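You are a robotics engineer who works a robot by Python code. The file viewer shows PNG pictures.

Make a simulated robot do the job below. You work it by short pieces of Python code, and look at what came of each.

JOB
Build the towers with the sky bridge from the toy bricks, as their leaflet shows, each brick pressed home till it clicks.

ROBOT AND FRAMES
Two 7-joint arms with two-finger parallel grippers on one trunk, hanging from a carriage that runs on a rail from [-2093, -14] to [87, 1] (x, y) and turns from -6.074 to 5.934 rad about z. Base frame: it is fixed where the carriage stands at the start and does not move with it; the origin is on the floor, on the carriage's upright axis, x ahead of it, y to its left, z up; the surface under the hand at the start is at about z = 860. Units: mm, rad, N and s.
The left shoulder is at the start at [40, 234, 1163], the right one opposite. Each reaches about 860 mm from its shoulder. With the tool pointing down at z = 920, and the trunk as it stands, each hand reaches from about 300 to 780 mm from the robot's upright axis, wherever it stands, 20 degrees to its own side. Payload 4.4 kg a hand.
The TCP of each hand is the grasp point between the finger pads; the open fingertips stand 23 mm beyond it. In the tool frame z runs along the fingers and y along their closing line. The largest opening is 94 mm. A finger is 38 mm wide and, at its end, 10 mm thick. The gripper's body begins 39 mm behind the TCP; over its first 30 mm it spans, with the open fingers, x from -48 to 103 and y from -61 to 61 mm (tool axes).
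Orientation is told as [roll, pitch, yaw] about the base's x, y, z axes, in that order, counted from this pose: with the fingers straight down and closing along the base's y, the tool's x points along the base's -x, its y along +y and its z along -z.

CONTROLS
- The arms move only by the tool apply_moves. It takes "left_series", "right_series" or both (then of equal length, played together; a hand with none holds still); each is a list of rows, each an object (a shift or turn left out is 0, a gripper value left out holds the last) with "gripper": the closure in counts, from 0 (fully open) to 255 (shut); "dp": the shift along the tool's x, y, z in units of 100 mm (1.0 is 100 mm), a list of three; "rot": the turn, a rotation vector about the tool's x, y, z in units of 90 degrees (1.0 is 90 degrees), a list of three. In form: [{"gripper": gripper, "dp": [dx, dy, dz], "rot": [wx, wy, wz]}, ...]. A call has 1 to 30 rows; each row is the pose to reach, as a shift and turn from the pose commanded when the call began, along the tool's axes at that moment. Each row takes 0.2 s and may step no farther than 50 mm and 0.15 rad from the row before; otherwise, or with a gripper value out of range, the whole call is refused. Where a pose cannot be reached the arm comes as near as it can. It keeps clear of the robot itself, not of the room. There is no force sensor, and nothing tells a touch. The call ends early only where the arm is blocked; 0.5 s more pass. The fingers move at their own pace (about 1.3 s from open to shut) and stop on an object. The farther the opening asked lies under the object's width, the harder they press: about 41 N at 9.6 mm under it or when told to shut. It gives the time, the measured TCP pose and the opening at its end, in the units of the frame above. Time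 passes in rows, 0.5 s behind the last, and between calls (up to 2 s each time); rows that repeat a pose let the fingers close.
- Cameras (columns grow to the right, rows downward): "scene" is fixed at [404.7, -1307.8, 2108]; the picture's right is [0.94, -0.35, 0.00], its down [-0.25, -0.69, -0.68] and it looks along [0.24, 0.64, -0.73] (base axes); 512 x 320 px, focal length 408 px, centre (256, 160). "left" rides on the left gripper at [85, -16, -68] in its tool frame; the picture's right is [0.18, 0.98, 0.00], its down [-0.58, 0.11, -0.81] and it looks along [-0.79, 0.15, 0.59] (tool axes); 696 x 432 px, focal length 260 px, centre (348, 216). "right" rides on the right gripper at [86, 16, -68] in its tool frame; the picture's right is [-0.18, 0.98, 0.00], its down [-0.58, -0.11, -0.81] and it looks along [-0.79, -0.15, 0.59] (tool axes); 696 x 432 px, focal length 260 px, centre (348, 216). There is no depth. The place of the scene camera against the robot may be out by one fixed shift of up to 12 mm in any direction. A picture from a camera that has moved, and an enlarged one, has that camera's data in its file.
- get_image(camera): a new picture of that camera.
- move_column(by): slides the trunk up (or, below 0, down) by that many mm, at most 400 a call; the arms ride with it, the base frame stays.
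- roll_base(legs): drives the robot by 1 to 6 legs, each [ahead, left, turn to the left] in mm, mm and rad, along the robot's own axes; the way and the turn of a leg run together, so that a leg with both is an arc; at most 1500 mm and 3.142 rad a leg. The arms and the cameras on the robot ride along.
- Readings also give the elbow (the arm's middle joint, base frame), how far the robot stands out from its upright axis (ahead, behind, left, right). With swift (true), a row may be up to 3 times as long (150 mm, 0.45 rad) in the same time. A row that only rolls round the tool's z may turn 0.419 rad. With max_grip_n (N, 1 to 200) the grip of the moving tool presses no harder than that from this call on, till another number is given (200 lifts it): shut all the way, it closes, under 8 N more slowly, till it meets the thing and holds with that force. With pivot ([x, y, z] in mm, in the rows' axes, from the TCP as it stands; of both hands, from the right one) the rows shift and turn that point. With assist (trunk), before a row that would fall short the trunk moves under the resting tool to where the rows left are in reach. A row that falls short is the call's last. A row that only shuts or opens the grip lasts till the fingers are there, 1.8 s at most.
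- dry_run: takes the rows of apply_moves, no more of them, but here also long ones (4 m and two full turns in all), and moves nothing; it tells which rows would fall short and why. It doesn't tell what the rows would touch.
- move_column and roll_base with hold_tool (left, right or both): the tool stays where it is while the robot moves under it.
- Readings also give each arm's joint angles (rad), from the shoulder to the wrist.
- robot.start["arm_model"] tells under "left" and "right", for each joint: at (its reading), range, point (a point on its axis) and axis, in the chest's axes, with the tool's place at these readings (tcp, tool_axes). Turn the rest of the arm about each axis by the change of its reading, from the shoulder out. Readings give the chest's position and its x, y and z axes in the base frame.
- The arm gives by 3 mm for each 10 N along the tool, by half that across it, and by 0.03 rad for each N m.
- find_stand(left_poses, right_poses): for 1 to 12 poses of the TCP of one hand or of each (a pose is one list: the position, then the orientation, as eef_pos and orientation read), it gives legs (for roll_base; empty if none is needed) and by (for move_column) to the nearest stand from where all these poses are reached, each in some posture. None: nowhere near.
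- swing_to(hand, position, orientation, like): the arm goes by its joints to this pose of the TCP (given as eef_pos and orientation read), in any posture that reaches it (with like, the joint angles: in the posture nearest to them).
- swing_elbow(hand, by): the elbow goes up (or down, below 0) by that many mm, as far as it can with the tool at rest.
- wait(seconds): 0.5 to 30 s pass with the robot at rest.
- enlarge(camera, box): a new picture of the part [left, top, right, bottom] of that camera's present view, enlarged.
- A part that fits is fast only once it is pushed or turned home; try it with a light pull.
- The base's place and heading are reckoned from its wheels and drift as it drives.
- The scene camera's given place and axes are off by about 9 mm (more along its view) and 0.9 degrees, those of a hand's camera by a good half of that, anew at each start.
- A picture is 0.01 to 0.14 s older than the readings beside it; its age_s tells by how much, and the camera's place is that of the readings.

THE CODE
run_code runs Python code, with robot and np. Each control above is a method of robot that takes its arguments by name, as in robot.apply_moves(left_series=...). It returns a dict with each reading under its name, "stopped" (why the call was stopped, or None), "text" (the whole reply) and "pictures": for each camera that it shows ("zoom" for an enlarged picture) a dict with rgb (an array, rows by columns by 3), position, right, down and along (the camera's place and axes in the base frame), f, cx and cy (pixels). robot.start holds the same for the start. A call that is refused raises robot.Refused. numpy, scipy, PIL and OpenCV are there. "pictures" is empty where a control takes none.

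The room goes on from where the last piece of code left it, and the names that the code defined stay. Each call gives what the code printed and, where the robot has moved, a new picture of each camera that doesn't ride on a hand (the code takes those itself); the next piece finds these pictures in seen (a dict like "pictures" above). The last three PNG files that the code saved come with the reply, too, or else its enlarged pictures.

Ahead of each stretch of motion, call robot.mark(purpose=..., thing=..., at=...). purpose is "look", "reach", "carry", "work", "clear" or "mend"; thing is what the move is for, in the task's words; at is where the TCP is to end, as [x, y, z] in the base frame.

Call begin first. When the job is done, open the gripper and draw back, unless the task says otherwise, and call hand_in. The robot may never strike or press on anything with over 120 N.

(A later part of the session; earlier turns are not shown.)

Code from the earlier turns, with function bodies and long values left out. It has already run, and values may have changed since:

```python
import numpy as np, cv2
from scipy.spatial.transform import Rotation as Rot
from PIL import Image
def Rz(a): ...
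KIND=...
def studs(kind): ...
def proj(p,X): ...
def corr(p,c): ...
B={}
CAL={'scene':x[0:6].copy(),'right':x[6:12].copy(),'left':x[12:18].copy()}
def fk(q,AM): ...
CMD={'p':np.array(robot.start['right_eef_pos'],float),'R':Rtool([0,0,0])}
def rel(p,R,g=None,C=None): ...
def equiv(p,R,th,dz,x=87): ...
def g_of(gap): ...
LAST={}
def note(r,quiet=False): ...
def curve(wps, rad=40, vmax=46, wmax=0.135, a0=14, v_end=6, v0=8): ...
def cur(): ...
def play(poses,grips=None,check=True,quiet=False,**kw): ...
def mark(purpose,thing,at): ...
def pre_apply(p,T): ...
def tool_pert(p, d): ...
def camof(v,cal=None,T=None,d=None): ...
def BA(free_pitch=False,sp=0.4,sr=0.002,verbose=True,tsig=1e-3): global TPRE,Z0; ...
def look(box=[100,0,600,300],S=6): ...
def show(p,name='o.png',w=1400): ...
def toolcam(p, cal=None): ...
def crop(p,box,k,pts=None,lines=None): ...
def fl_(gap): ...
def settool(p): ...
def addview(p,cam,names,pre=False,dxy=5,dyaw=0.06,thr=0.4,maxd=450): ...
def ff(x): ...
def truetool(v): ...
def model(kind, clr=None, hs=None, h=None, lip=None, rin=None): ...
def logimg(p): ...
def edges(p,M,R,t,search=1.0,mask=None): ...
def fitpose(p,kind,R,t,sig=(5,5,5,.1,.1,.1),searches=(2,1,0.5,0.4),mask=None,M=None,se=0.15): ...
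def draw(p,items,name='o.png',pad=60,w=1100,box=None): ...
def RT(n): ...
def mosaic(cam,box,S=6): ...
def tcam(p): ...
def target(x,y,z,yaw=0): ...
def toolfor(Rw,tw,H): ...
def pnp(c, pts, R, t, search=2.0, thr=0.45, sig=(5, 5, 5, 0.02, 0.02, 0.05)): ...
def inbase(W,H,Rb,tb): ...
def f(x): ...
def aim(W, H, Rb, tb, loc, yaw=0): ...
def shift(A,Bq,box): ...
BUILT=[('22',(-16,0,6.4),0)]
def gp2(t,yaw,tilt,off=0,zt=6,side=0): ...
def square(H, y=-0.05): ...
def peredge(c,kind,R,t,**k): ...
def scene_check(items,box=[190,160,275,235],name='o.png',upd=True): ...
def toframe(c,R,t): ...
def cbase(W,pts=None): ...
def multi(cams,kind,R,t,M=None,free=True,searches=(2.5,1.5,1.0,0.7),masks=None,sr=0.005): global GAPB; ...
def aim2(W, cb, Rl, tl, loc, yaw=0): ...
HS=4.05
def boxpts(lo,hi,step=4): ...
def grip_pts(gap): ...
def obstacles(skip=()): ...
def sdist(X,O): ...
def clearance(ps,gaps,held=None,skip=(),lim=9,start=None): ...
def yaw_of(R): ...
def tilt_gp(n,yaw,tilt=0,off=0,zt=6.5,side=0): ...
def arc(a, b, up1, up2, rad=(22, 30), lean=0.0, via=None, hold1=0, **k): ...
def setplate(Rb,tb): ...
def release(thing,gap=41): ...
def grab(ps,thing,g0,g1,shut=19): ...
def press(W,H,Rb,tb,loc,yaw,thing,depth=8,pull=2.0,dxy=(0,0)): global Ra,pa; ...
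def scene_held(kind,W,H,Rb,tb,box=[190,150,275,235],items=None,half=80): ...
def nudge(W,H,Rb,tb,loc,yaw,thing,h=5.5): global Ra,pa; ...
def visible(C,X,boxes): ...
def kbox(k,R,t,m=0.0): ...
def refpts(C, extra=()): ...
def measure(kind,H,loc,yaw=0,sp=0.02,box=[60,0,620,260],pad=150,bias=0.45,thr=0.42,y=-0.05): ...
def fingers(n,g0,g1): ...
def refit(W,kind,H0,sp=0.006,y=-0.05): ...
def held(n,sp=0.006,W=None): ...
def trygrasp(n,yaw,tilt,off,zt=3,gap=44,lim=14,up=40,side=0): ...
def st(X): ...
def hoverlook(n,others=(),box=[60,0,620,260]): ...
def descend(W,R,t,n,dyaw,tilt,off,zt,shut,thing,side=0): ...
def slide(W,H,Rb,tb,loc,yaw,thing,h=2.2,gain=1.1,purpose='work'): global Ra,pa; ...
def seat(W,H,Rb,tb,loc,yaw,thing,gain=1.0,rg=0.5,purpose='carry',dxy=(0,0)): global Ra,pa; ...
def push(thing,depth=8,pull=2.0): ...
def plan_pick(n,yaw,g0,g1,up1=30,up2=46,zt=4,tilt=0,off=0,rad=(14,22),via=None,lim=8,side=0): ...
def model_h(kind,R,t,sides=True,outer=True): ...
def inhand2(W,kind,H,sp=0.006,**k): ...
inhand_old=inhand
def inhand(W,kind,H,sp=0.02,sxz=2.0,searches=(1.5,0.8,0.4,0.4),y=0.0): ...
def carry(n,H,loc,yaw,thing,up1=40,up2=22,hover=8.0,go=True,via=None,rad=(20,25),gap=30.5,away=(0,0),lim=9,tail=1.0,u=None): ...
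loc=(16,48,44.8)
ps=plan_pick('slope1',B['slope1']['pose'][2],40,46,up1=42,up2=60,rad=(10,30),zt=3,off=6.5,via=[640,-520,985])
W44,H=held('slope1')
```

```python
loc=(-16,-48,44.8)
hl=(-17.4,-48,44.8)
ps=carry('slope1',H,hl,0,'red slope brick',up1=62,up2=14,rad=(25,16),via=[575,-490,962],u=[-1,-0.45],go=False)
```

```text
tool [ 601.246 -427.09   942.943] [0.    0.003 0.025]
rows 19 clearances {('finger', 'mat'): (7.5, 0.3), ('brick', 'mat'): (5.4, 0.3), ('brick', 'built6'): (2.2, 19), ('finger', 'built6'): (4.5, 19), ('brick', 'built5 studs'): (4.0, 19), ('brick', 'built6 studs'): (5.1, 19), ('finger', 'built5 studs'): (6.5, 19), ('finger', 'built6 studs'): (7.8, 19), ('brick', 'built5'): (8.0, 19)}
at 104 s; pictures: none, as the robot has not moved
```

```python
carry('slope1',H,hl,0,'red slope brick',up1=62,up2=14,rad=(25,16),via=[575,-490,962],u=[-1,-0.45])
W45,H,Rb,tb=measure('slope',H,loc,bias=0)
out,d=scene_held('slope',W45,H,Rb,tb,half=55)
```

```text
tool [ 601.246 -427.09   942.943] [0.    0.003 0.025]
rows 19 clearances {('finger', 'mat'): (7.5, 0.3), ('brick', 'mat'): (5.4, 0.3), ('brick', 'built6'): (2.2, 19), ('finger', 'built6'): (4.5, 19), ('brick', 'built5 studs'): (4.0, 19), ('brick', 'built6 studs'): (5.1, 19), ('finger', 'built5 studs'): (6.5, 19), ('finger', 'built6 studs'): (7.8, 19), ('brick', 'built5'): (8.0, 19)}
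t 107.8 tcp [ 604.3 -426.7  950.6] err [ 2.45 -1.21 -0.34] rot err mrad [-2.5  2.2 -1.3] gap 30.6 stopped None q [ 1.43  2.03 -1.64  1.96  1.55 -1.37  0.46] chest z 1162.0
plate [ 623.2 -377.8  873.3] [ 0.003 -0.003  0.026] {'n': 27, 'med': 0.033, 'mx': 0.28} of 29 sd [0.018 0.013 0.026]
in hand [-5.43  0.11 24.84] shift [ 0.301  0.036 -0.206  0.    -0.003 -0.001] 70 / 95 sd [0.153 0.066 0.141]
BRICK - TARGET [-0.17  1.26  8.23] [-0.004 -0.001 -0.001] pic tcp-cmd [0.9 0.1 0. ]
scene plate [ 623.16 -378.48  873.08] 17 0.05
farther along the hand camera ray by []
at 108 s; pictures: scene, o.png, o2.png
```

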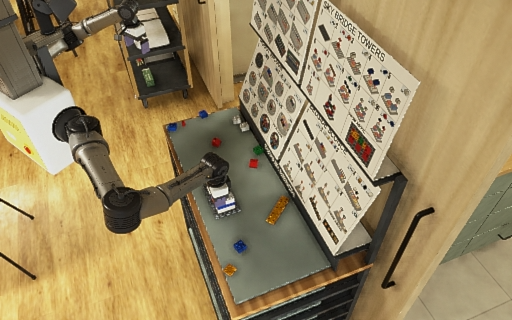

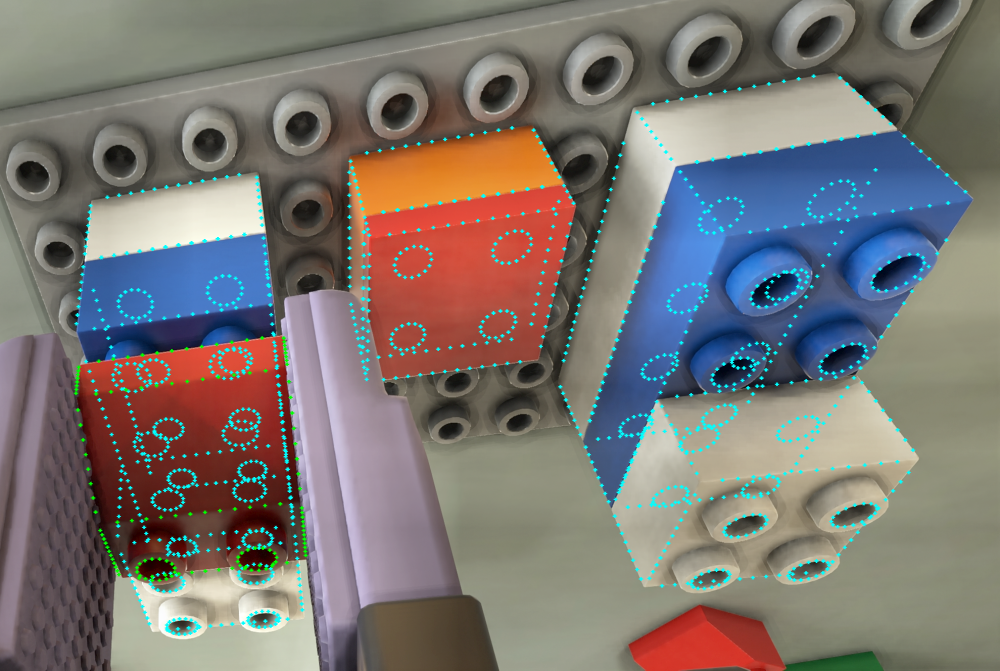

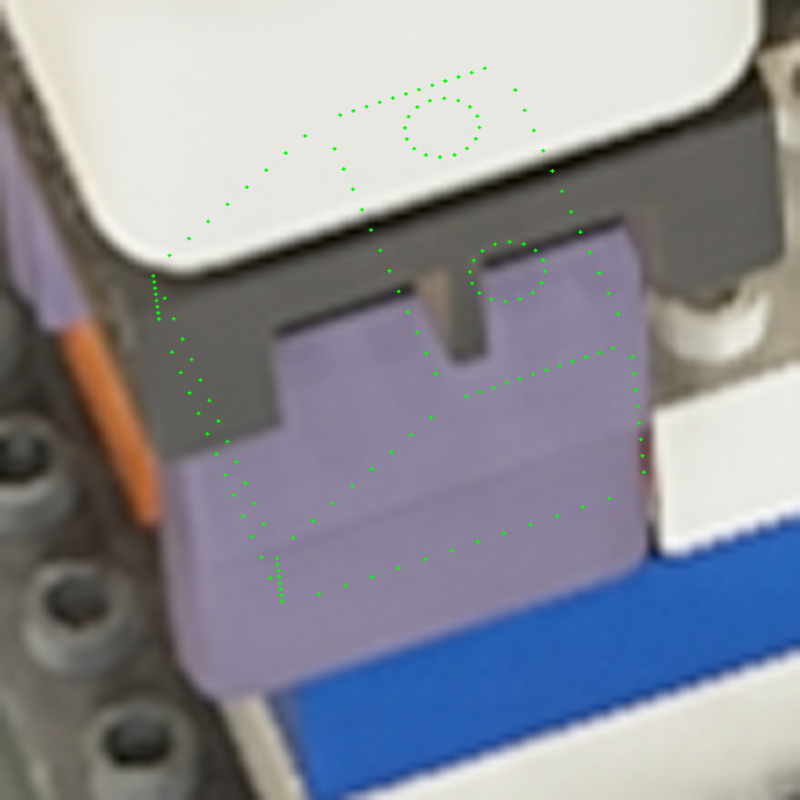

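```python
H=(H[0],np.array([-5.8,0.1,25.08]))
seat(W45,H,Rb,tb,loc,0,'red slope brick',gain=0.68,dxy=(0.2,0))
W46,H2,Rb,tb=measure('slope',H,loc,bias=-0.4)
```

```text
correction [ 0.05 -0.89 -7.99]
t 108.8 tcp [ 603.1 -427.6  945.1] err [ 1.2  -1.22 -0.05] rot err mrad [-3.5 -2.5 -4. ] gap 30.6 stopped None q [ 1.47  2.03 -1.68  1.96  1.54 -1.37  0.46] chest z 1163.6
plate [ 623.9 -378.3  873.7] [ 0.003 -0.003  0.026] {'n': 29, 'med': 0.036, 'mx': 0.25} of 29 sd [0.017 0.012 0.025]
in hand [-5.46  0.12 24.88] shift [ 0.339  0.022 -0.199  0.     0.    -0.   ] 74 / 96 sd [0.147 0.062 0.135]
BRICK - TARGET [0.11 0.07 3.5 ] [-0.004 -0.005 -0.003] pic tcp-cmd [ 1.5 -0.6  1.8]
at 109 s; pictures: scene, o.png
```

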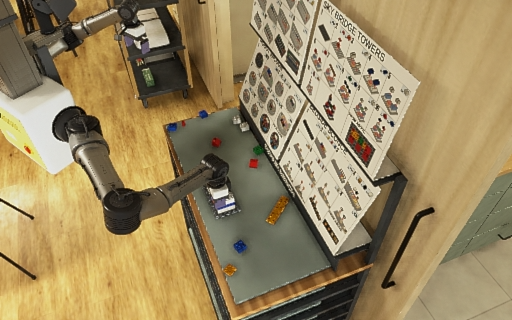

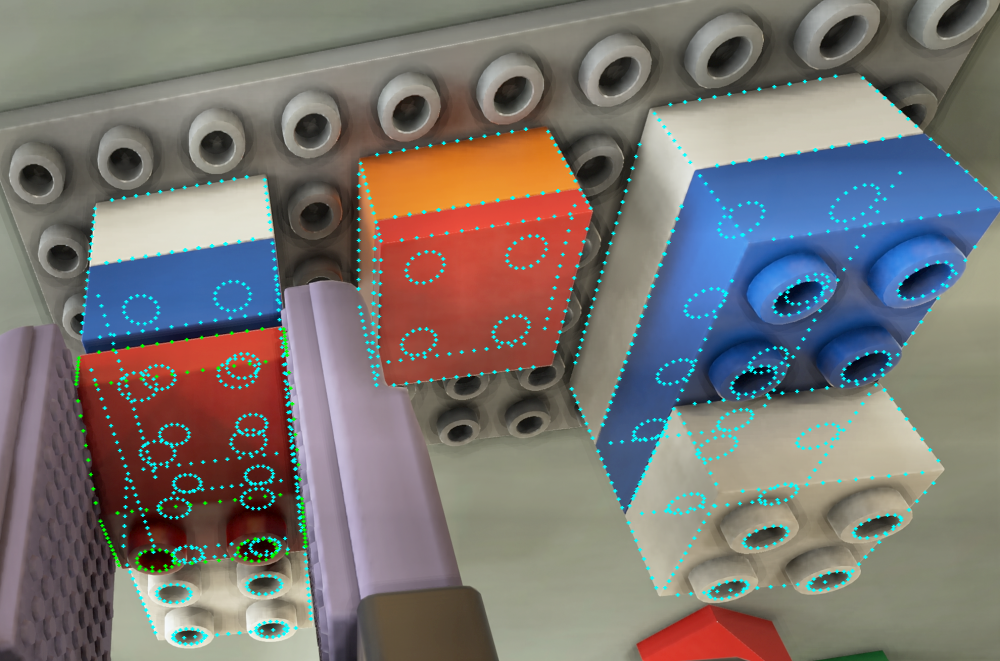

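```python
push('red slope brick',depth=9)
W47,H2,Rb,tb=measure('slope',H,loc,bias=-0.4)
```

```text
t 110.5 tcp [ 601.4 -428.9  945.6] err [-0.5  -2.52  0.65] rot err mrad [-5.5 -0.6 -3. ] gap 30.6 stopped None q [ 1.45  2.03 -1.67  1.96  1.54 -1.36  0.46] chest z 1163.1
plate [ 621.  -379.2  875.2] [-0.002  0.003  0.026] {'n': 27, 'med': 0.027, 'mx': 0.26} of 29 sd [0.018 0.012 0.024]
in hand [-5.63  0.14 24.88] shift [ 0.174  0.04  -0.196 -0.    -0.008  0.   ] 71 / 97 sd [0.152 0.063 0.139]
BRICK - TARGET [0.29 0.08 0.19] [-0.003 -0.013 -0.003] pic tcp-cmd [-1.  -1.2  0.6]
at 111 s; pictures: scene, o.png
```

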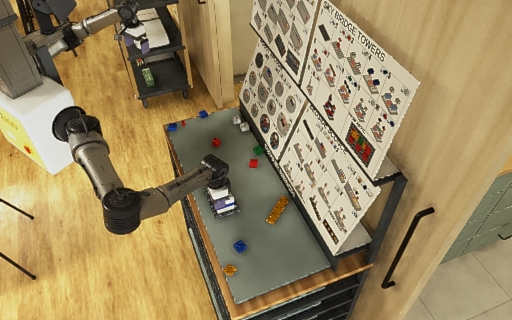

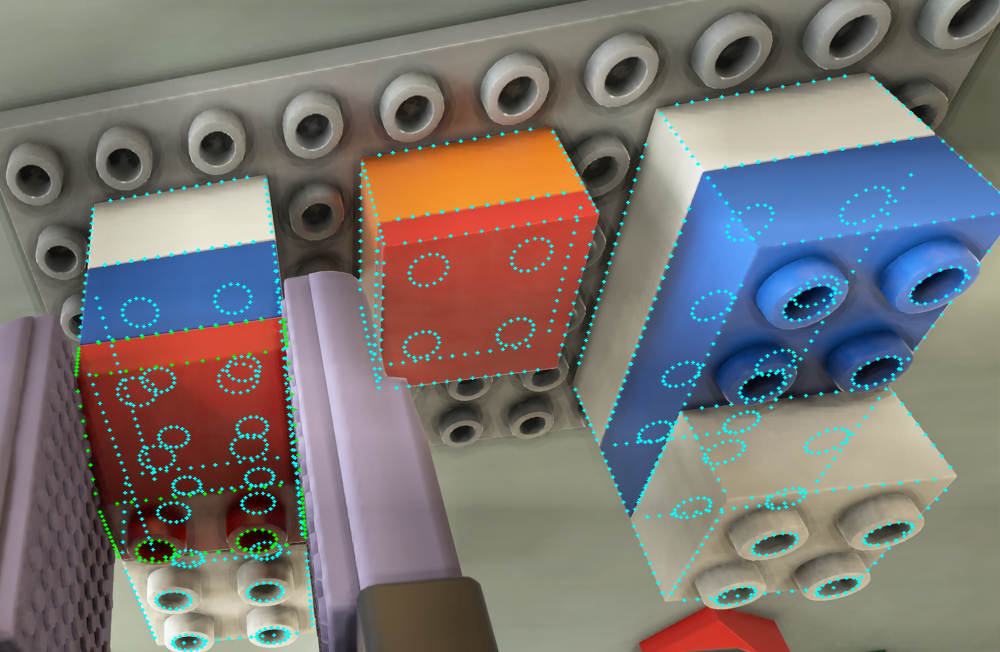

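```python
BUILT.append(('slope',loc,0)); B['base']['pose']=np.array([622.0,-379.0,0.026])
ps=plan_pick('slope2',B['slope2']['pose'][2],40,46,up1=46,up2=85,rad=(10,35),zt=3.5,off=6.5,lim=14)
```

```text
rows 13 clearances {('finger', 'built5'): (7.9, 0.3), ('finger', 'built5 studs'): (7.5, 0.3), ('finger', 'built6'): (5.3, 1), ('finger', 'built6 studs'): (9.3, 0.3), ('finger', 'built8'): (4.0, 0.3), ('finger', 'built8 studs'): (6.9, 0.3), ('finger', 'slope2'): (7.4, 13), ('finger', 'slope2 studs'): (10.3, 13), ('finger', 'mat'): (3.5, 13), ('body', 'strip'): (10.8, 13)}
every row is in reach
at 111 s; pictures: scene
```

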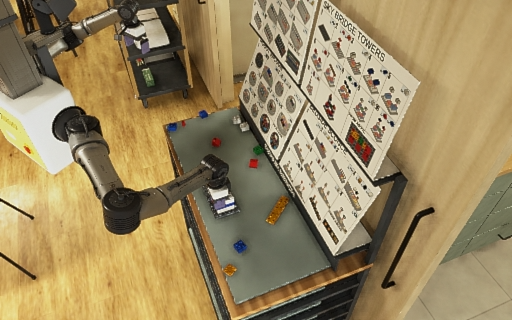

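```python
release('red slope brick',40)
grab(ps,'red slope brick',40,46)
W48,H=held('slope2')
cs=scene_check(BUILT[6:],box=[190,150,275,235])
```

```text
t 115.1 tcp [ 795.1 -270.6  900.9] err [-0.86 -3.18  1.32] rot err mrad [-4.6 -1.9  3.9] gap 30.6 stopped None q [ 1.25  1.35 -1.47  1.42  1.53 -1.35 -0.41] chest z 1167.9
expected [-6.5  -0.05 26.5 ] in hand [-6.11  0.09 27.12] 69 / 98 [ 0.114 -0.002 -0.015 -0.     0.007  0.   ]
studs only [-7.18  0.   27.92] 2 0.013
plate [ 621.599 -379.434  873.083] 0.0278 21 0.077
22 (16, -48, 44.8) [[-0.25, -0.01], [-0.05, 0.11], [-0.0, -0.17], [0.04, -0.03]]
22 (16, 48, 44.8) [[0.29, -0.1], [0.15, -0.18], [0.28, 0.03], [0.14, 0.07]]
slope (-16, -48, 44.8) [[0.01, -0.11], [0.07, 0.05]]
at 115 s; pictures: scene, o2.png, o.png
```

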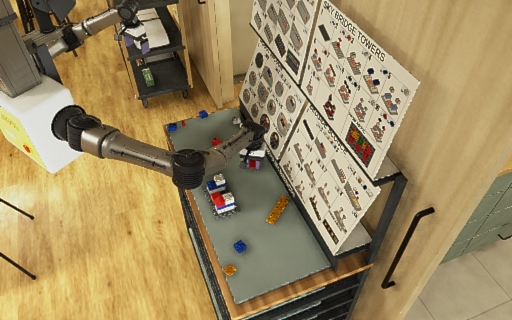

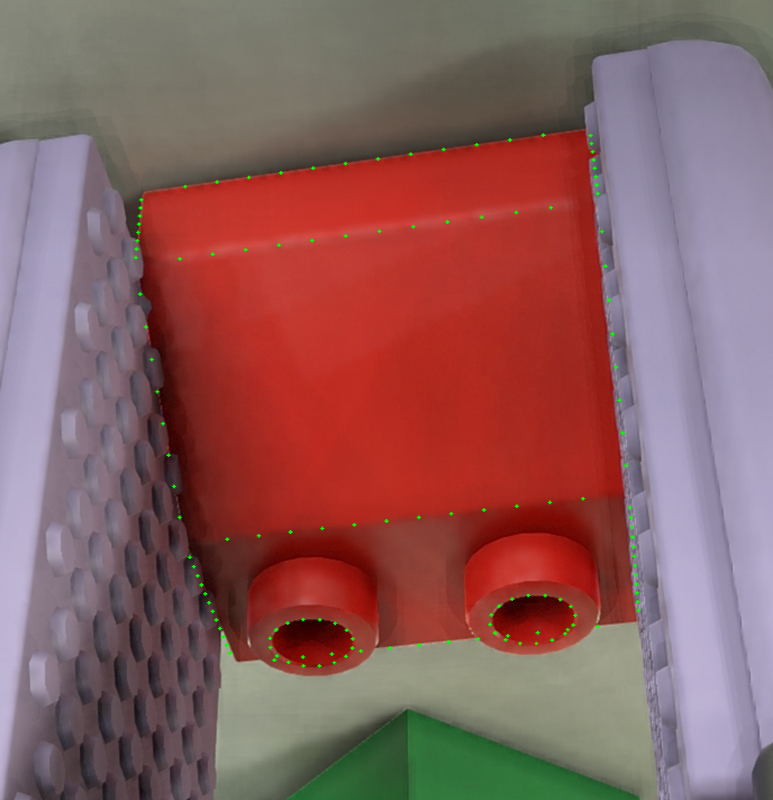

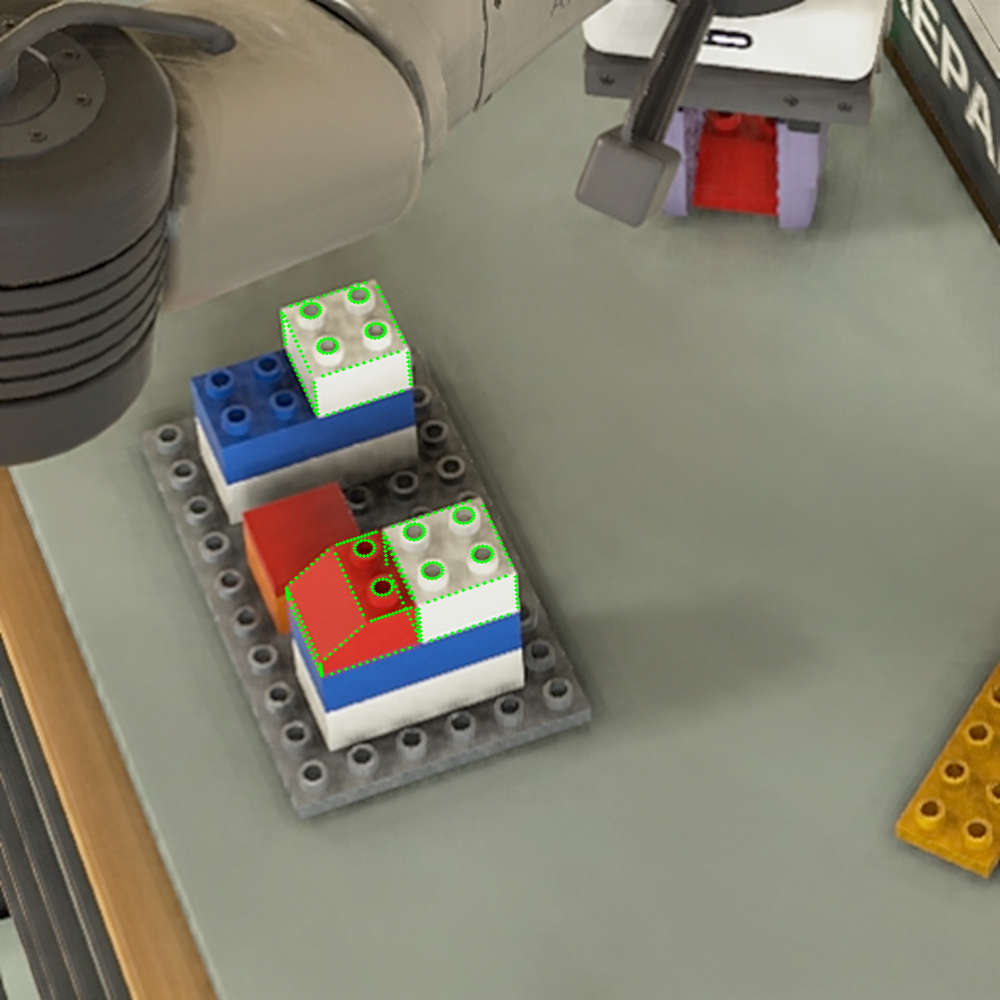

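```python
R,t=RT('slope2'); H=(square((CMD['R'].T@R,H[1]))[0],np.array([-6.25,0.09,27.2]))
loc=(-16,48,44.8); hl=(-17.2,48,44.8)
ps=carry('slope2',H,hl,0,'red slope brick',up1=55,up2=14,rad=(25,16),via=[600,-262,965],u=[-0.6,0.8],away=(-10,0),go=False)
```

```text
tool [ 596.826 -332.194  945.082] [0.    0.    0.028]
rows 16 clearances {('finger', 'mat'): (8.0, 0.3), ('brick', 'mat'): (3.8, 0.3), ('brick', 'built7'): (2.0, 16), ('brick', 'built7 studs'): (4.9, 16), ('finger', 'built7'): (4.8, 16), ('brick', 'built4 studs'): (3.9, 16), ('finger', 'built7 studs'): (8.1, 16), ('brick', 'built4'): (8.0, 16), ('finger', 'built4 studs'): (8.5, 16)}
at 115 s; pictures: none, as the robot has not moved
```

```python
carry('slope2',H,hl,0,'red slope brick',up1=55,up2=14,rad=(25,16),via=[600,-262,965],u=[-0.6,0.8],away=(-10,0))
W49,H,Rb,tb=measure('slope',H,loc,bias=-0.2,sp=0.003)
out,d=scene_held('slope',W49,H,Rb,tb,half=55)
```

```text
tool [ 596.826 -332.194  945.082] [0.    0.    0.028]
rows 16 clearances {('finger', 'mat'): (8.0, 0.3), ('brick', 'mat'): (3.8, 0.3), ('brick', 'built7'): (2.0, 16), ('brick', 'built7 studs'): (4.9, 16), ('finger', 'built7'): (4.8, 16), ('brick', 'built4 studs'): (3.9, 16), ('finger', 'built7 studs'): (8.1, 16), ('brick', 'built4'): (8.0, 16), ('finger', 'built4 studs'): (8.5, 16)}
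t 118.5 tcp [ 599.5 -332.5  951.9] err [ 2.07 -1.91 -1.18] rot err mrad [ 2.1 -3.9  4.2] gap 30.5 stopped None q [ 1.25  1.91 -1.51  2.14  1.53 -1.31  0.76] chest z 1168.2
plate [ 622.6 -381.1  872.3] [ 0.002 -0.003  0.029] {'n': 21, 'med': 0.025, 'mx': 0.27} of 24 sd [0.02  0.018 0.032]
in hand [-5.93  0.14 26.86] shift [ 0.32   0.047 -0.341  0.001  0.001 -0.   ] 68 / 96 sd [0.155 0.068 0.145]
BRICK - TARGET [-0.79  0.58  8.42] [-0.    -0.001  0.006] pic tcp-cmd [ 0.6 -3.  -0.5]
scene plate [ 621.61 -379.44  873.08] 21 0.073
farther along the hand camera ray by []
at 119 s; pictures: scene, o.png, o2.png
```

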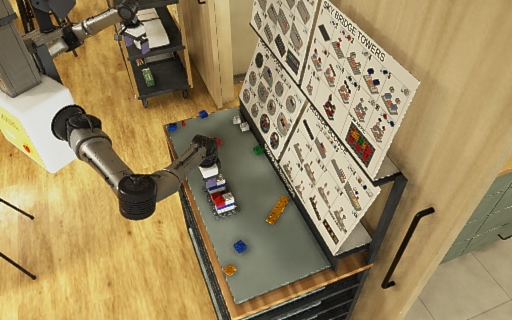

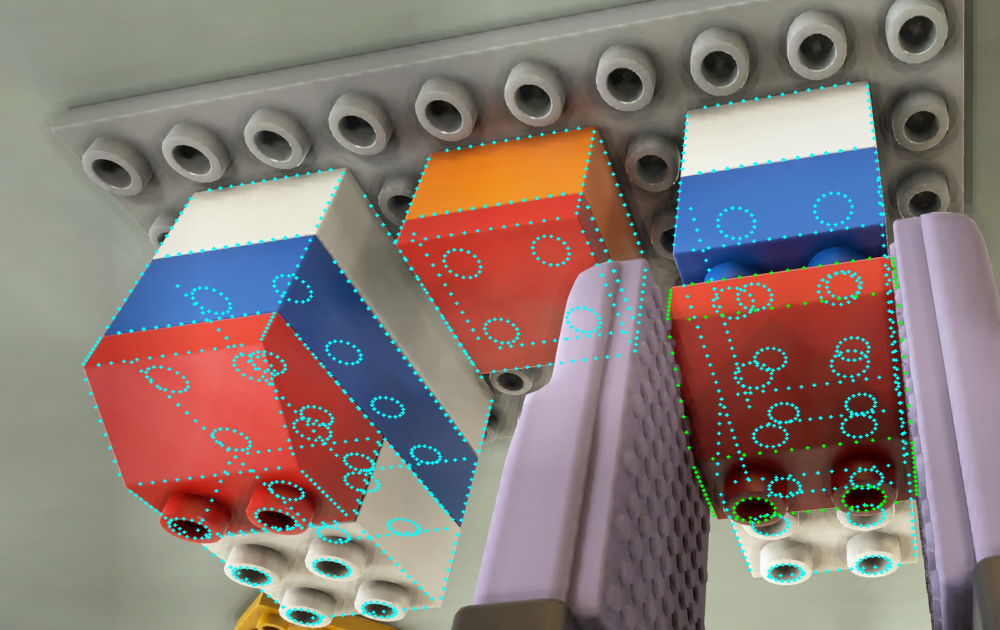

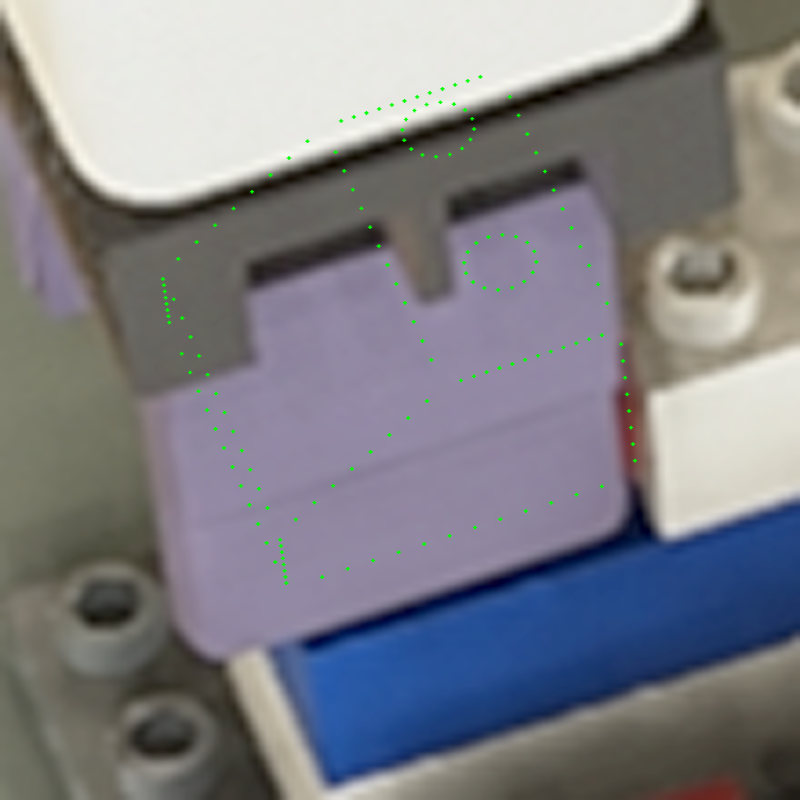

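```python
seat(W49,H,Rb,tb,loc,0,'red slope brick',gain=0.95)
W50,H2,Rb,tb=measure('slope',H,loc,bias=-0.1,sp=0.003)
```

```text
correction [ 0.8  -0.49 -8.42]
t 119.8 tcp [ 600.5 -333.4  949.2] err [ 2.28 -2.32  2.34] rot err mrad [ 1.  -5.3  1.2] gap 30.5 stopped None q [ 1.26  1.9  -1.52  2.14  1.52 -1.3   0.77] chest z 1165.5
plate [ 621.4 -380.5  873. ] [ 0.002 -0.002  0.031] {'n': 21, 'med': 0.031, 'mx': 0.27} of 24 sd [0.02  0.018 0.031]
in hand [-5.89  0.14 26.84] shift [ 0.176 -0.001 -0.162  0.     0.001 -0.   ] 73 / 96 sd [0.15  0.064 0.138]
BRICK - TARGET [-0.07 -0.06  3.33] [-0.001 -0.001 -0.004] pic tcp-cmd [-0.5 -2.5  1.2]
at 120 s; pictures: scene, o.png
```

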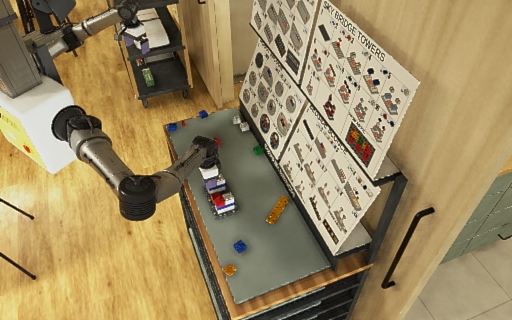

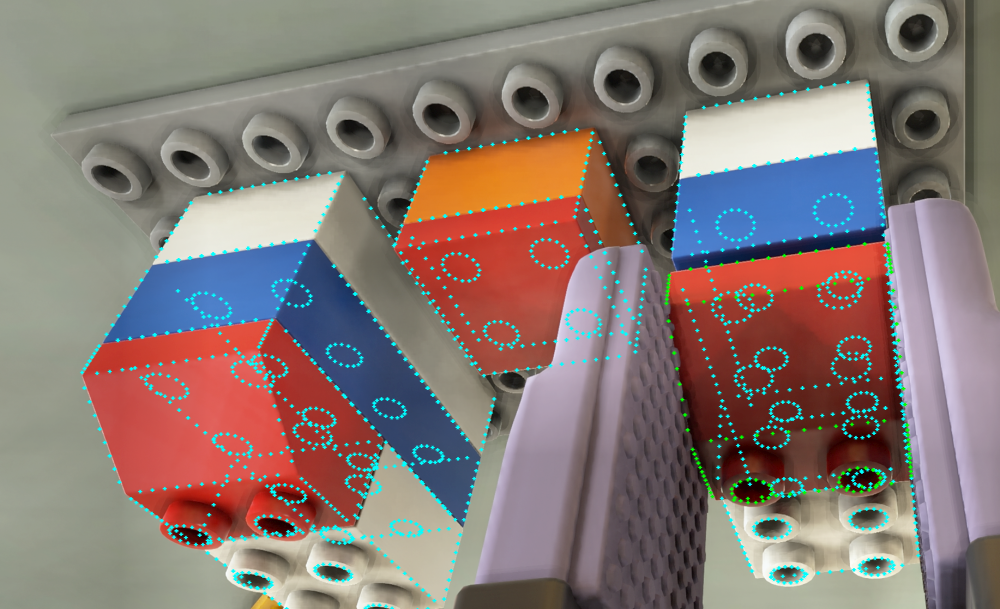

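```python
push('red slope brick',depth=9)
W51,H2,Rb,tb=measure('slope',H,loc,bias=-0.1,sp=0.003)
BUILT.append(('slope',loc,0)); B['base']['pose']=np.array([621.5,-379.8,0.029])
print(B['long']['pose'])
for o in (0,3): trygrasp('long',B['long']['pose'][2],0,o,zt=0.5,gap=44,lim=20)
```

```text
t 121.3 tcp [ 599.2 -332.8  946.3] err [ 0.98 -1.72 -0.36] rot err mrad [ 4.  -3.3 -0.8] gap 30.5 stopped None q [ 1.25  1.9  -1.52  2.13  1.52 -1.3   0.76] chest z 1165.1
plate [ 622.1 -379.   872.8] [0.004 0.001 0.03 ] {'n': 21, 'med': 0.03, 'mx': 0.26} of 24 sd [0.02  0.019 0.031]
in hand [-5.95  0.17 26.81] shift [ 0.116  0.033 -0.19   0.001 -0.001 -0.001] 72 / 95 sd [0.145 0.059 0.132]
BRICK - TARGET [ 0.04 -0.03  0.17] [-0.002 -0.002 -0.004] pic tcp-cmd [ 0.5 -1.1 -1.8]
[ 801.934 -503.478    0.7  ]
long tilt 0 off 0 every row is in reach rows 3 clearances {('finger', 'mat'): (0.5, 3), ('body', 'strip'): (14.0, 3), ('body', 'leaflet'): (18.1, 3)}
long tilt 0 off 3 every row is in reach rows 3 clearances {('finger', 'mat'): (0.5, 3), ('body', 'strip'): (16.4, 3)}
at 121 s; pictures: scene, o.png
```

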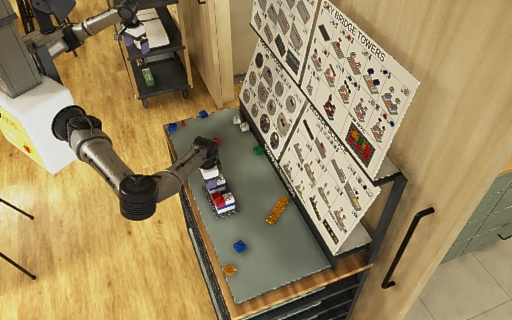

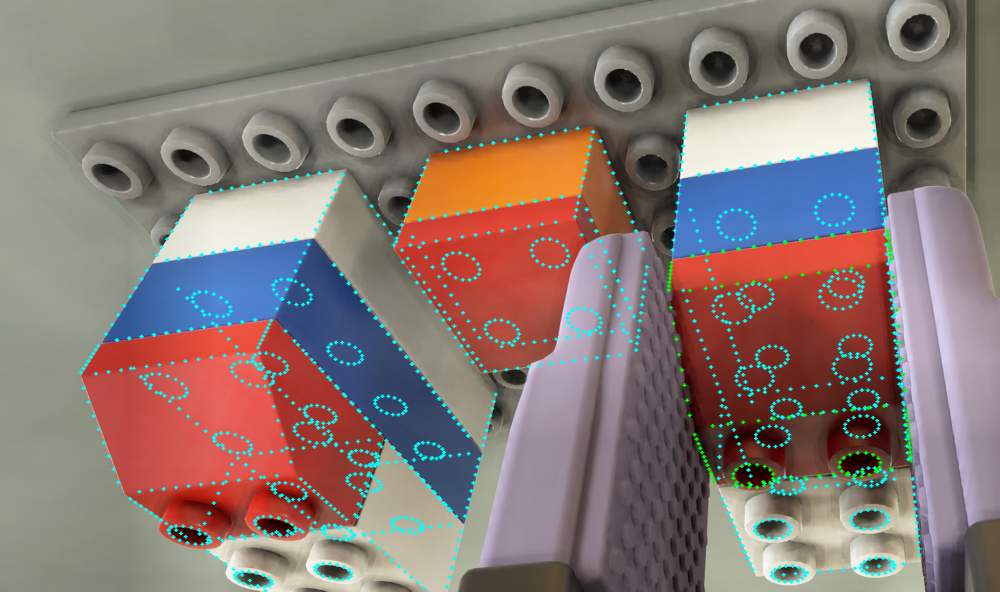

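```python
def scene_plate(box=[190,160,260,235]):
    S=mosaic('scene',box); c=camof(dict(cam='scene',p=S,pre=True)); R0b,t0b=RT('base')
    pts=refpts(R0b.T@(c['position']-t0b)); pts=pts[pts[:,2]<12]
    Rs,ts,i1=pnp(c,pts,R0b,t0b,search=3.4,thr=0.3,sig=(3,3,.01,1e-4,1e-4,.05)); return ts[:2].round(2),round(Rot.from_matrix(Rs).as_euler('xyz')[2],4),i1['n']
print('while pulled',scene_plate())
ps=plan_pick('long',B['long']['pose'][2],40,46,up1=48,up2=85,rad=(10,35),zt=0.6,lim=12)
release('red slope brick',40)
print('set down',scene_plate())
grab(ps,'long bridge plate',40,46)
W52=look([60,0,620,260])
W52,H=held('long',W=W52)
cs=scene_check(BUILT[6:],box=[190,150,275,235])
```

```text
while pulled (array([ 622.2 , -379.47]), np.float64(0.0282), 21)
rows 11 clearances {('finger', 'built4'): (9.6, 0.3), ('finger', 'built4 studs'): (8.4, 0.3), ('finger', 'built7'): (5.6, 0.3), ('finger', 'built7 studs'): (9.7, 0.3), ('finger', 'built9'): (4.1, 0.3), ('finger', 'built9 studs'): (7.0, 0.3), ('finger', 'long'): (7.4, 10.7), ('finger', 'long studs'): (10.3, 10), ('finger', 'mat'): (0.6, 11)}
every row is in reach
set down (array([ 621.91, -379.71]), np.float64(0.0295), 21)
t 125.2 tcp [ 802.7 -502.7  896. ] err [ 0.17 -0.82 -0.68] rot err mrad [-1.9  2.3  0.3] gap 30.7 stopped None q [ 1.13  1.46 -1.45  0.89  1.74 -1.3  -0.74] chest z 1170.7
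expected [ 0.   -0.05 23.6 ] in hand [ 0.75  0.18 23.66] 283 / 443 [ 0.001  0.001 -0.003 -0.     0.    -0.   ]
studs only [ 0.75  0.21 23.78] 15 0.03
plate [ 621.878 -379.711  873.082] 0.0295 14 0.05
22 (16, -48, 44.8) [[-0.06, -0.11], [0.11, 0.03], [0.09, -0.15], [0.21, -0.13]]
22 (16, 48, 44.8) []
slope (-16, -48, 44.8) [[0.07, -0.15], [0.14, -0.0]]
slope (-16, 48, 44.8) []
at 125 s; pictures: scene, o2.png, o.png
```

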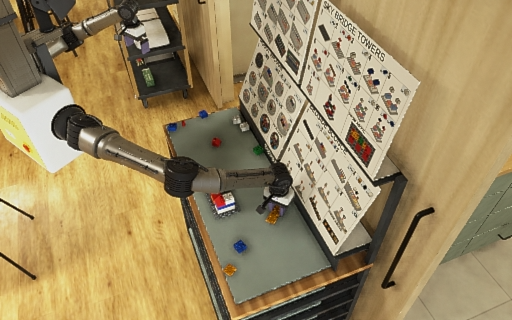

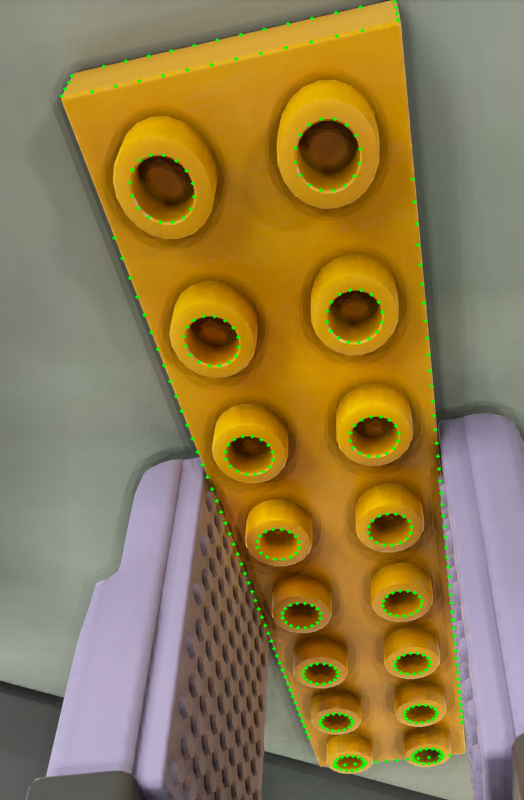

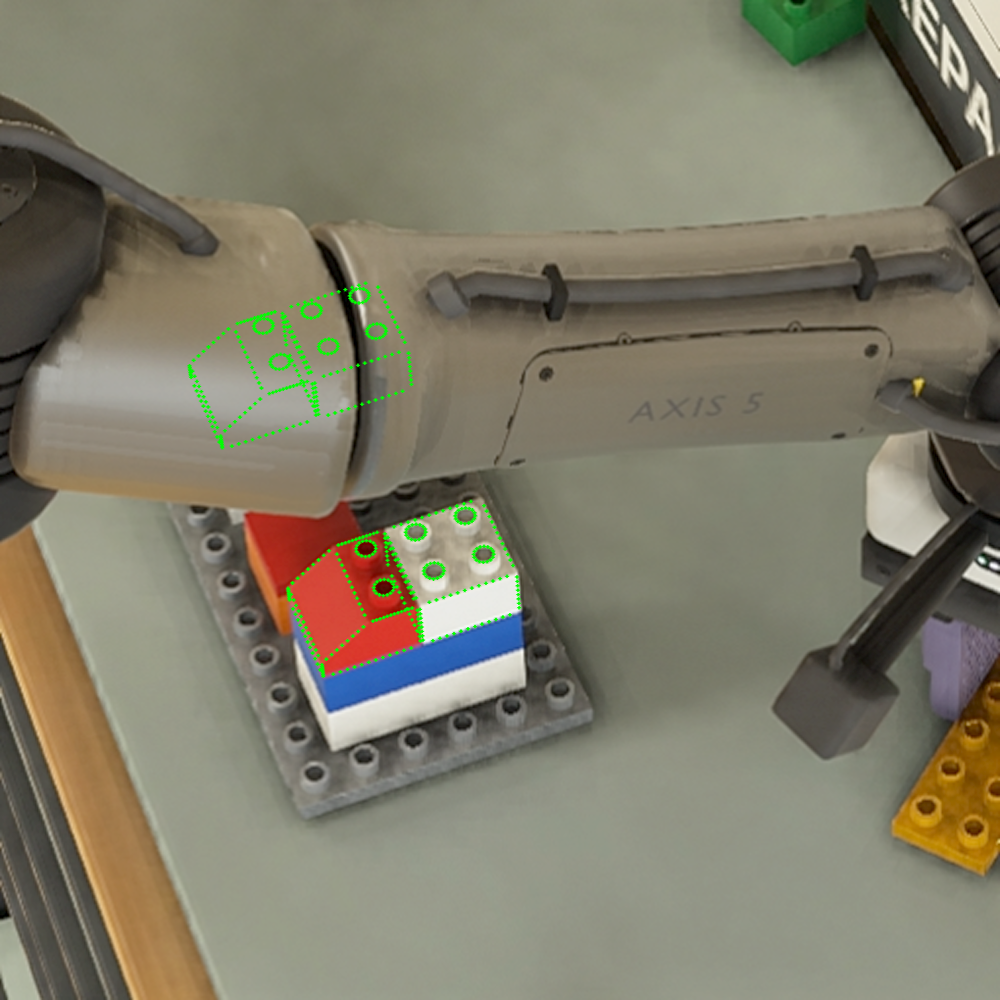

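```python
loc=(16,0,64.0)
ps=carry('long',H,loc,np.pi/2,'long bridge plate',up1=80,up2=16,rad=(35,16),away=(-14,0),go=False)
```

```text
tool [ 638.007 -378.466  960.737] [-0.001  0.001  1.595]
rows 15 clearances {('finger', 'mat'): (5.3, 0.3), ('brick', 'mat'): (4.6, 0.3), ('brick', 'built6 studs'): (4.0, 15), ('brick', 'built7 studs'): (4.0, 15), ('brick', 'built8 studs'): (5.4, 15), ('brick', 'built9 studs'): (5.4, 15), ('brick', 'built6'): (8.0, 15), ('brick', 'built7'): (8.0, 15), ('brick', 'built8'): (8.0, 15), ('brick', 'built9'): (8.0, 15)}
at 125 s; pictures: none, as the robot has not moved
```

```python
carry('long',H,loc,np.pi/2,'long bridge plate',up1=80,up2=16,rad=(35,16),away=(-14,0))
W53,H,Rb,tb=measure('p82',H,loc,yaw=np.pi/2,bias=0,sp=0.006,box=[0,0,696,260])
out,d=scene_held('p82',W53,H,Rb,tb,half=130)
```

```text
tool [ 638.007 -378.466  960.737] [-0.001  0.001  1.595]
rows 15 clearances {('finger', 'mat'): (5.3, 0.3), ('brick', 'mat'): (4.6, 0.3), ('brick', 'built6 studs'): (4.0, 15), ('brick', 'built7 studs'): (4.0, 15), ('brick', 'built8 studs'): (5.4, 15), ('brick', 'built9 studs'): (5.4, 15), ('brick', 'built6'): (8.0, 15), ('brick', 'built7'): (8.0, 15), ('brick', 'built8'): (8.0, 15), ('brick', 'built9'): (8.0, 15)}
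t 128.4 tcp [ 638.4 -377.9  968.9] err [-0.21 -1.03  0.16] rot err mrad [-1.1  0.2  4.2] gap 30.6 stopped None q [ 1.28  1.89 -1.48  1.95  1.59 -1.37 -0.99] chest z 1168.1
plate [ 623.1 -380.8  872.8] [-0.     0.003  0.028] {'n': 5, 'med': 0.01, 'mx': 0.05} of 12 sd [0.094 0.203 0.353]
in hand [ 0.66  0.16 23.94] shift [-0.087 -0.025  0.285 -0.    -0.001  0.002] 251 / 439 sd [0.056 0.027 0.066]
BRICK - TARGET [-0.9   1.85  7.98] [-0.    -0.     0.004] pic tcp-cmd [-0.1 -1.  -0. ]
scene plate [ 621.92 -379.73  873.08] 17 0.061
farther along the hand camera ray by [-2.38 -1.26 -2.16]
at 128 s; pictures: scene, o.png, o2.png
```

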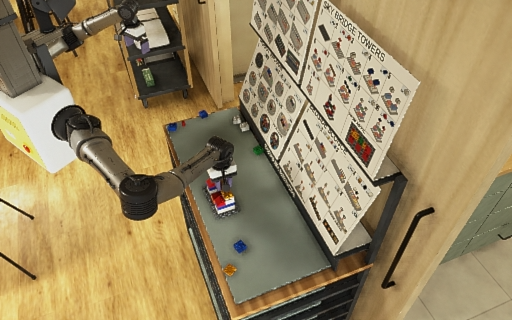

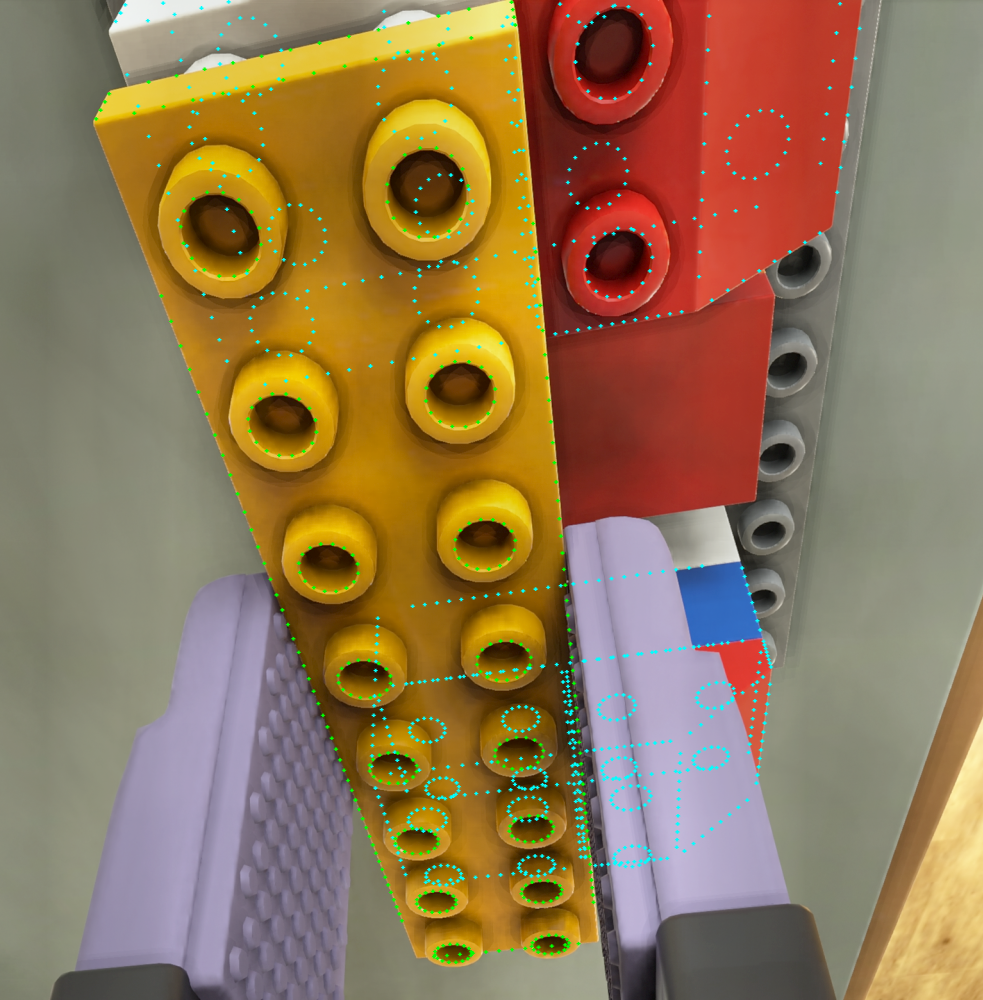

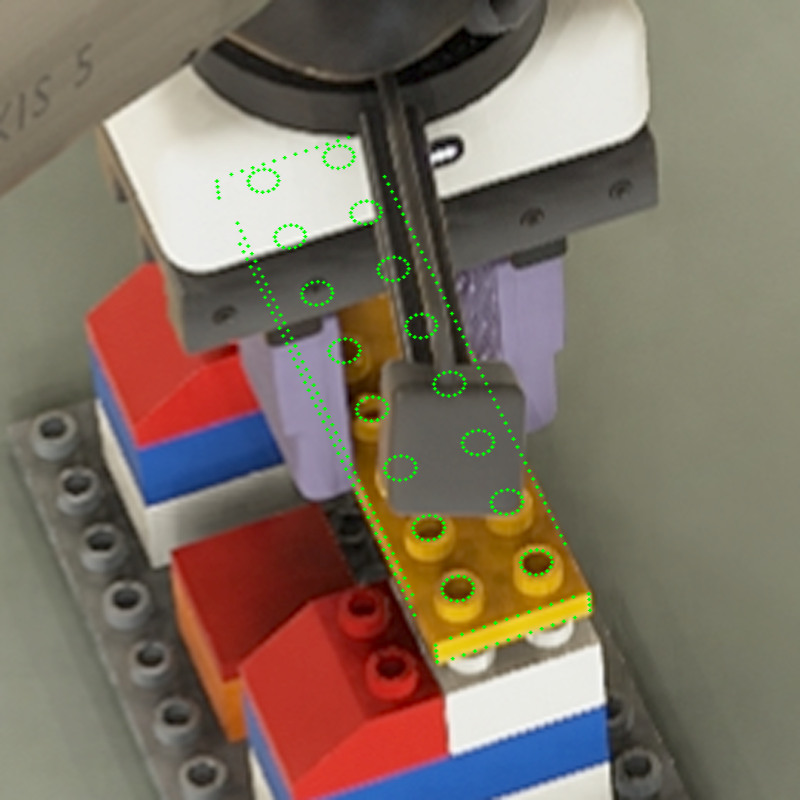

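```python
def struct_model(C,extra=()):
    items=[('base',(0,0,0),0)]+BUILT; out=[[],[],[],[],[]]
    boxes=[kbox(k,Rz(y),l,m=-0.3) for k,l,y in items]
    for i,(k,l,y) in enumerate(items):
        M=model(k); R=Rz(y); X=M[0]@R.T+l; n1=M[2]@R.T; n2=M[3]@R.T
        Xo=X+0.25*(n1+n2); ok=visible(C,Xo,[b for j,b in enumerate(boxes) if j!=i])
        for dd in ([1.2,0,0],[-1.2,0,0],[0,1.2,0],[0,-1.2,0]): ok&=visible(C,Xo+dd,list(extra))
        if k=='base': ok&=(M[4]==1)
        for a,b in zip(out,(X,M[1]@R.T,n1,n2,M[4])): a.append(b[ok])
    return [np.concatenate(a) for a in out]
def struct_fit(c,Rb,tb,extra=()):
    M=struct_model(Rb.T@(c['position']-tb),extra)
    R,t,i=fitpose(c,'base',Rb,tb,sig=(3,3,3,.004,.004,.02),searches=(1.0,0.6,0.4,0.3),M=M); return R,t,i,M
def measure(kind,H,loc,yaw=0,sp=0.008,box=[0,0,696,260],pad=150,bias=0.0,thr=0.42,W=None):
    W=W or look(box); c=corr(W,CAL['right']); R0b,t0b=RT('base')
    H1,i2=inhand(W,kind,H,sp=sp,sxz=1.5) if kind!='round' else (H,dict(x=0,inl=0,n=0,sd=np.zeros(3)))
    Rt=R0b.T@W['Rt']; tt=R0b.T@(W['tcp']-t0b); g=LAST['right_finger_gap']/2
    nx,ny,h=KIND[kind]; hb=kbox(kind,Rt@H1[0],Rt@H1[1]+tt); hb[3][2]+=HS*0.7
    ex=[hb,(Rt,tt,np.array([-19,g,-40]),np.array([19,g+13,23])),(Rt,tt,np.array([-19,-g-13,-40]),np.array([19,-g,23])),(Rt,tt,np.array([-28,-52,-100]),np.array([28,52,-37]))]
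    pts=refpts(R0b.T@(c['position']-t0b),ex)
    try: Rb,tb,i1=pnp(c,pts,R0b,t0b,search=3.4,thr=thr,sig=(5,5,5,.004,.004,.05))
    except Exception: Rb,tb,i1=R0b,t0b,dict(n=0,med=0)
    l0,_=inbase(W,H1,Rb,tb)
    Rt=Rb.T@W['Rt']; tt=Rb.T@(W['tcp']-tb); hb=kbox(kind,Rt@H1[0],Rt@H1[1]+tt); hb[3][2]+=HS*0.7; ex=[hb]+[(Rt,tt,e[2],e[3]) for e in ex[1:]]
    Rb,tb,i3,M=struct_fit(c,Rb,tb,ex)
    tc=tcam(W)['position']; d=H1[1]-tc; d[1]=0; Hb=(H1[0],H1[1]-bias*d/np.linalg.norm(d))
    l,e=inbase(W,Hb,Rb,tb); e[2]=(e[2]-yaw+np.pi/4)%(np.pi/2)-np.pi/4
    print('plate',tb.round(1),Rot.from_matrix(Rb).as_euler('xyz'),'studs',i1['n'],'edges',i3['inl'],'/',i3['n'],'sd',i3['sd'][:3]); print('in hand',H1[1].round(2),'shift',i2['x'],i2['inl'],'/',i2['n'],'sd',i2['sd'][:3]); print('BRICK - TARGET',(l-loc).round(2),e,'(by studs',(l0-loc).round(2),') pic tcp-cmd',(W['tcp']-CMD['p']).round(1))
    X=M[0]@Rb.T+tb; view=c['position']-X; vis=np.maximum(((M[2]@Rb.T)*view).sum(1),((M[3]@Rb.T)*view).sum(1))>0
    u=proj(c,W['Rt']@H1[1]+W['tcp']).astype(int); Hh,Ww=W['rgb'].shape[:2]; bx=(max(0,u[0]-1000),0,min(Ww,u[0]+1000),Hh)
    im=draw(c,[(kind,W['Rt']@H1[0],W['Rt']@H1[1]+W['tcp'],(0,255,0))],box=bx,w=1000,name=None); k=im.shape[1]/(bx[2]-bx[0])
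    for q in (proj(c,X[vis])-bx[:2])*k-0.5:
        if abs(q).max()<1e4: cv2.circle(im,(int(q[0]*16),int(q[1]*16)),16,(0,255,255),-1,cv2.LINE_AA,4)
    Image.fromarray(im).save('o.png')
    return W,Hb,Rb,tb
W53,H,Rb,tb=measure('p82',H,loc,yaw=np.pi/2,sp=0.006,W=W53)
R1,t1,i=pnp(tcam(W53),studs('p82'),*H,search=1.2,thr=0.35,sig=[3,.3,3,.006,.006,.006]); print(t1,i); print(inbase(W53,(R1,t1),Rb,tb))
```

```text
plate [ 623.  -380.5  872.4] [-0.001  0.005  0.029] studs 5 edges 125 / 180 sd [0.071 0.142 0.187]
in hand [ 0.66  0.16 23.94] shift [-0.002 -0.001  0.001 -0.    -0.     0.   ] 249 / 440 sd [0.056 0.027 0.066]
BRICK - TARGET [-0.95  1.46  8.46] [-0.002 -0.001  0.002] (by studs [-0.9   1.85  7.98] ) pic tcp-cmd [-0.1 -1.  -0. ]
[ 0.685  0.265 23.929] {'n': 16, 'med': 0.02, 'mx': 0.17, 'x': array([-0.048,  0.083,  0.012,  0.002, -0.002,  0.002]), 'sd': array([0.055, 0.016, 0.067, 0.002, 0.001, 0.   ])}
(array([14.938,  1.435, 72.472]), array([-0.   , -0.003,  1.576]))
at 128 s; pictures: o.png
```

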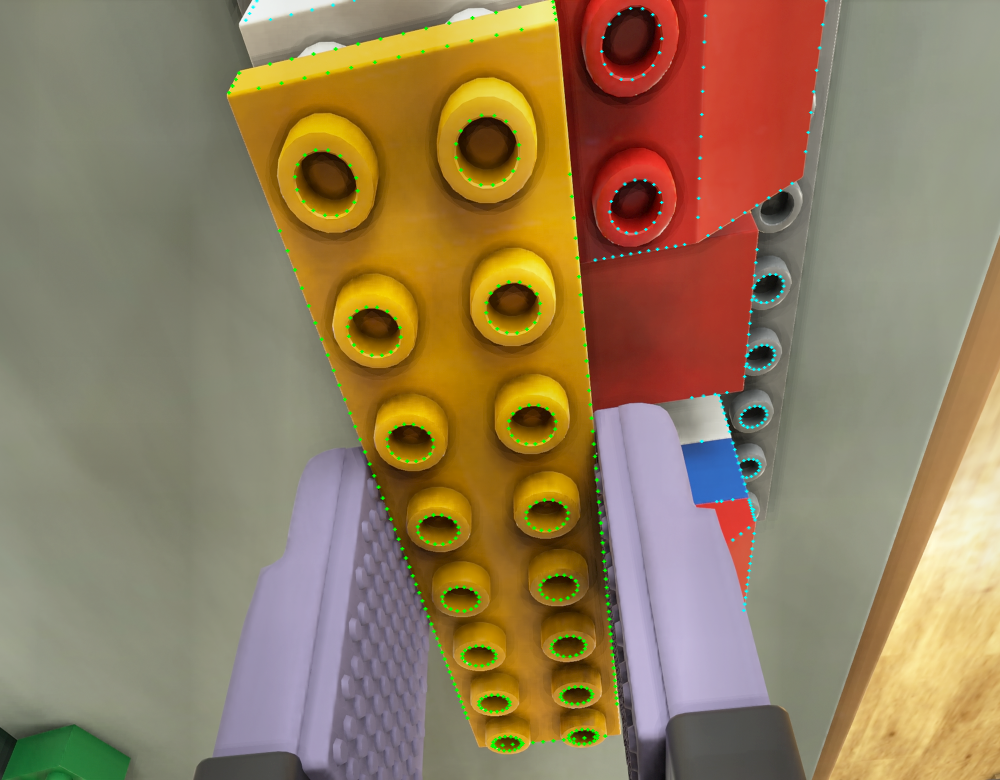

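```python
seat(W53,H,Rb,tb,loc,np.pi/2,'long bridge plate',gain=0.72,rg=0.5)
W54,H2,Rb,tb=measure('p82',H,loc,yaw=np.pi/2,sp=0.006)
```

```text
correction [ 0.72 -1.03 -8.46]
t 129.4 tcp [ 639.8 -379.   963.7] err [ 0.48 -1.11  1.23] rot err mrad [-0.7 -1.   5.4] gap 30.6 stopped None q [ 1.28  1.89 -1.49  1.94  1.58 -1.36 -1.  ] chest z 1168.2
plate [ 622.1 -381.   872.4] [-0.003  0.003  0.032] studs 6 edges 120 / 183 sd [0.06  0.074 0.107]
in hand [ 0.69  0.16 23.9 ] shift [ 0.033  0.002 -0.037  0.     0.     0.   ] 251 / 440 sd [0.052 0.026 0.063]
BRICK - TARGET [-0.1  -0.12  3.45] [-0.001 -0.003 -0.002] (by studs [0.02 0.16 3.34] ) pic tcp-cmd [-0.9 -1.8  1.2]
at 129 s; pictures: scene, o.png
```

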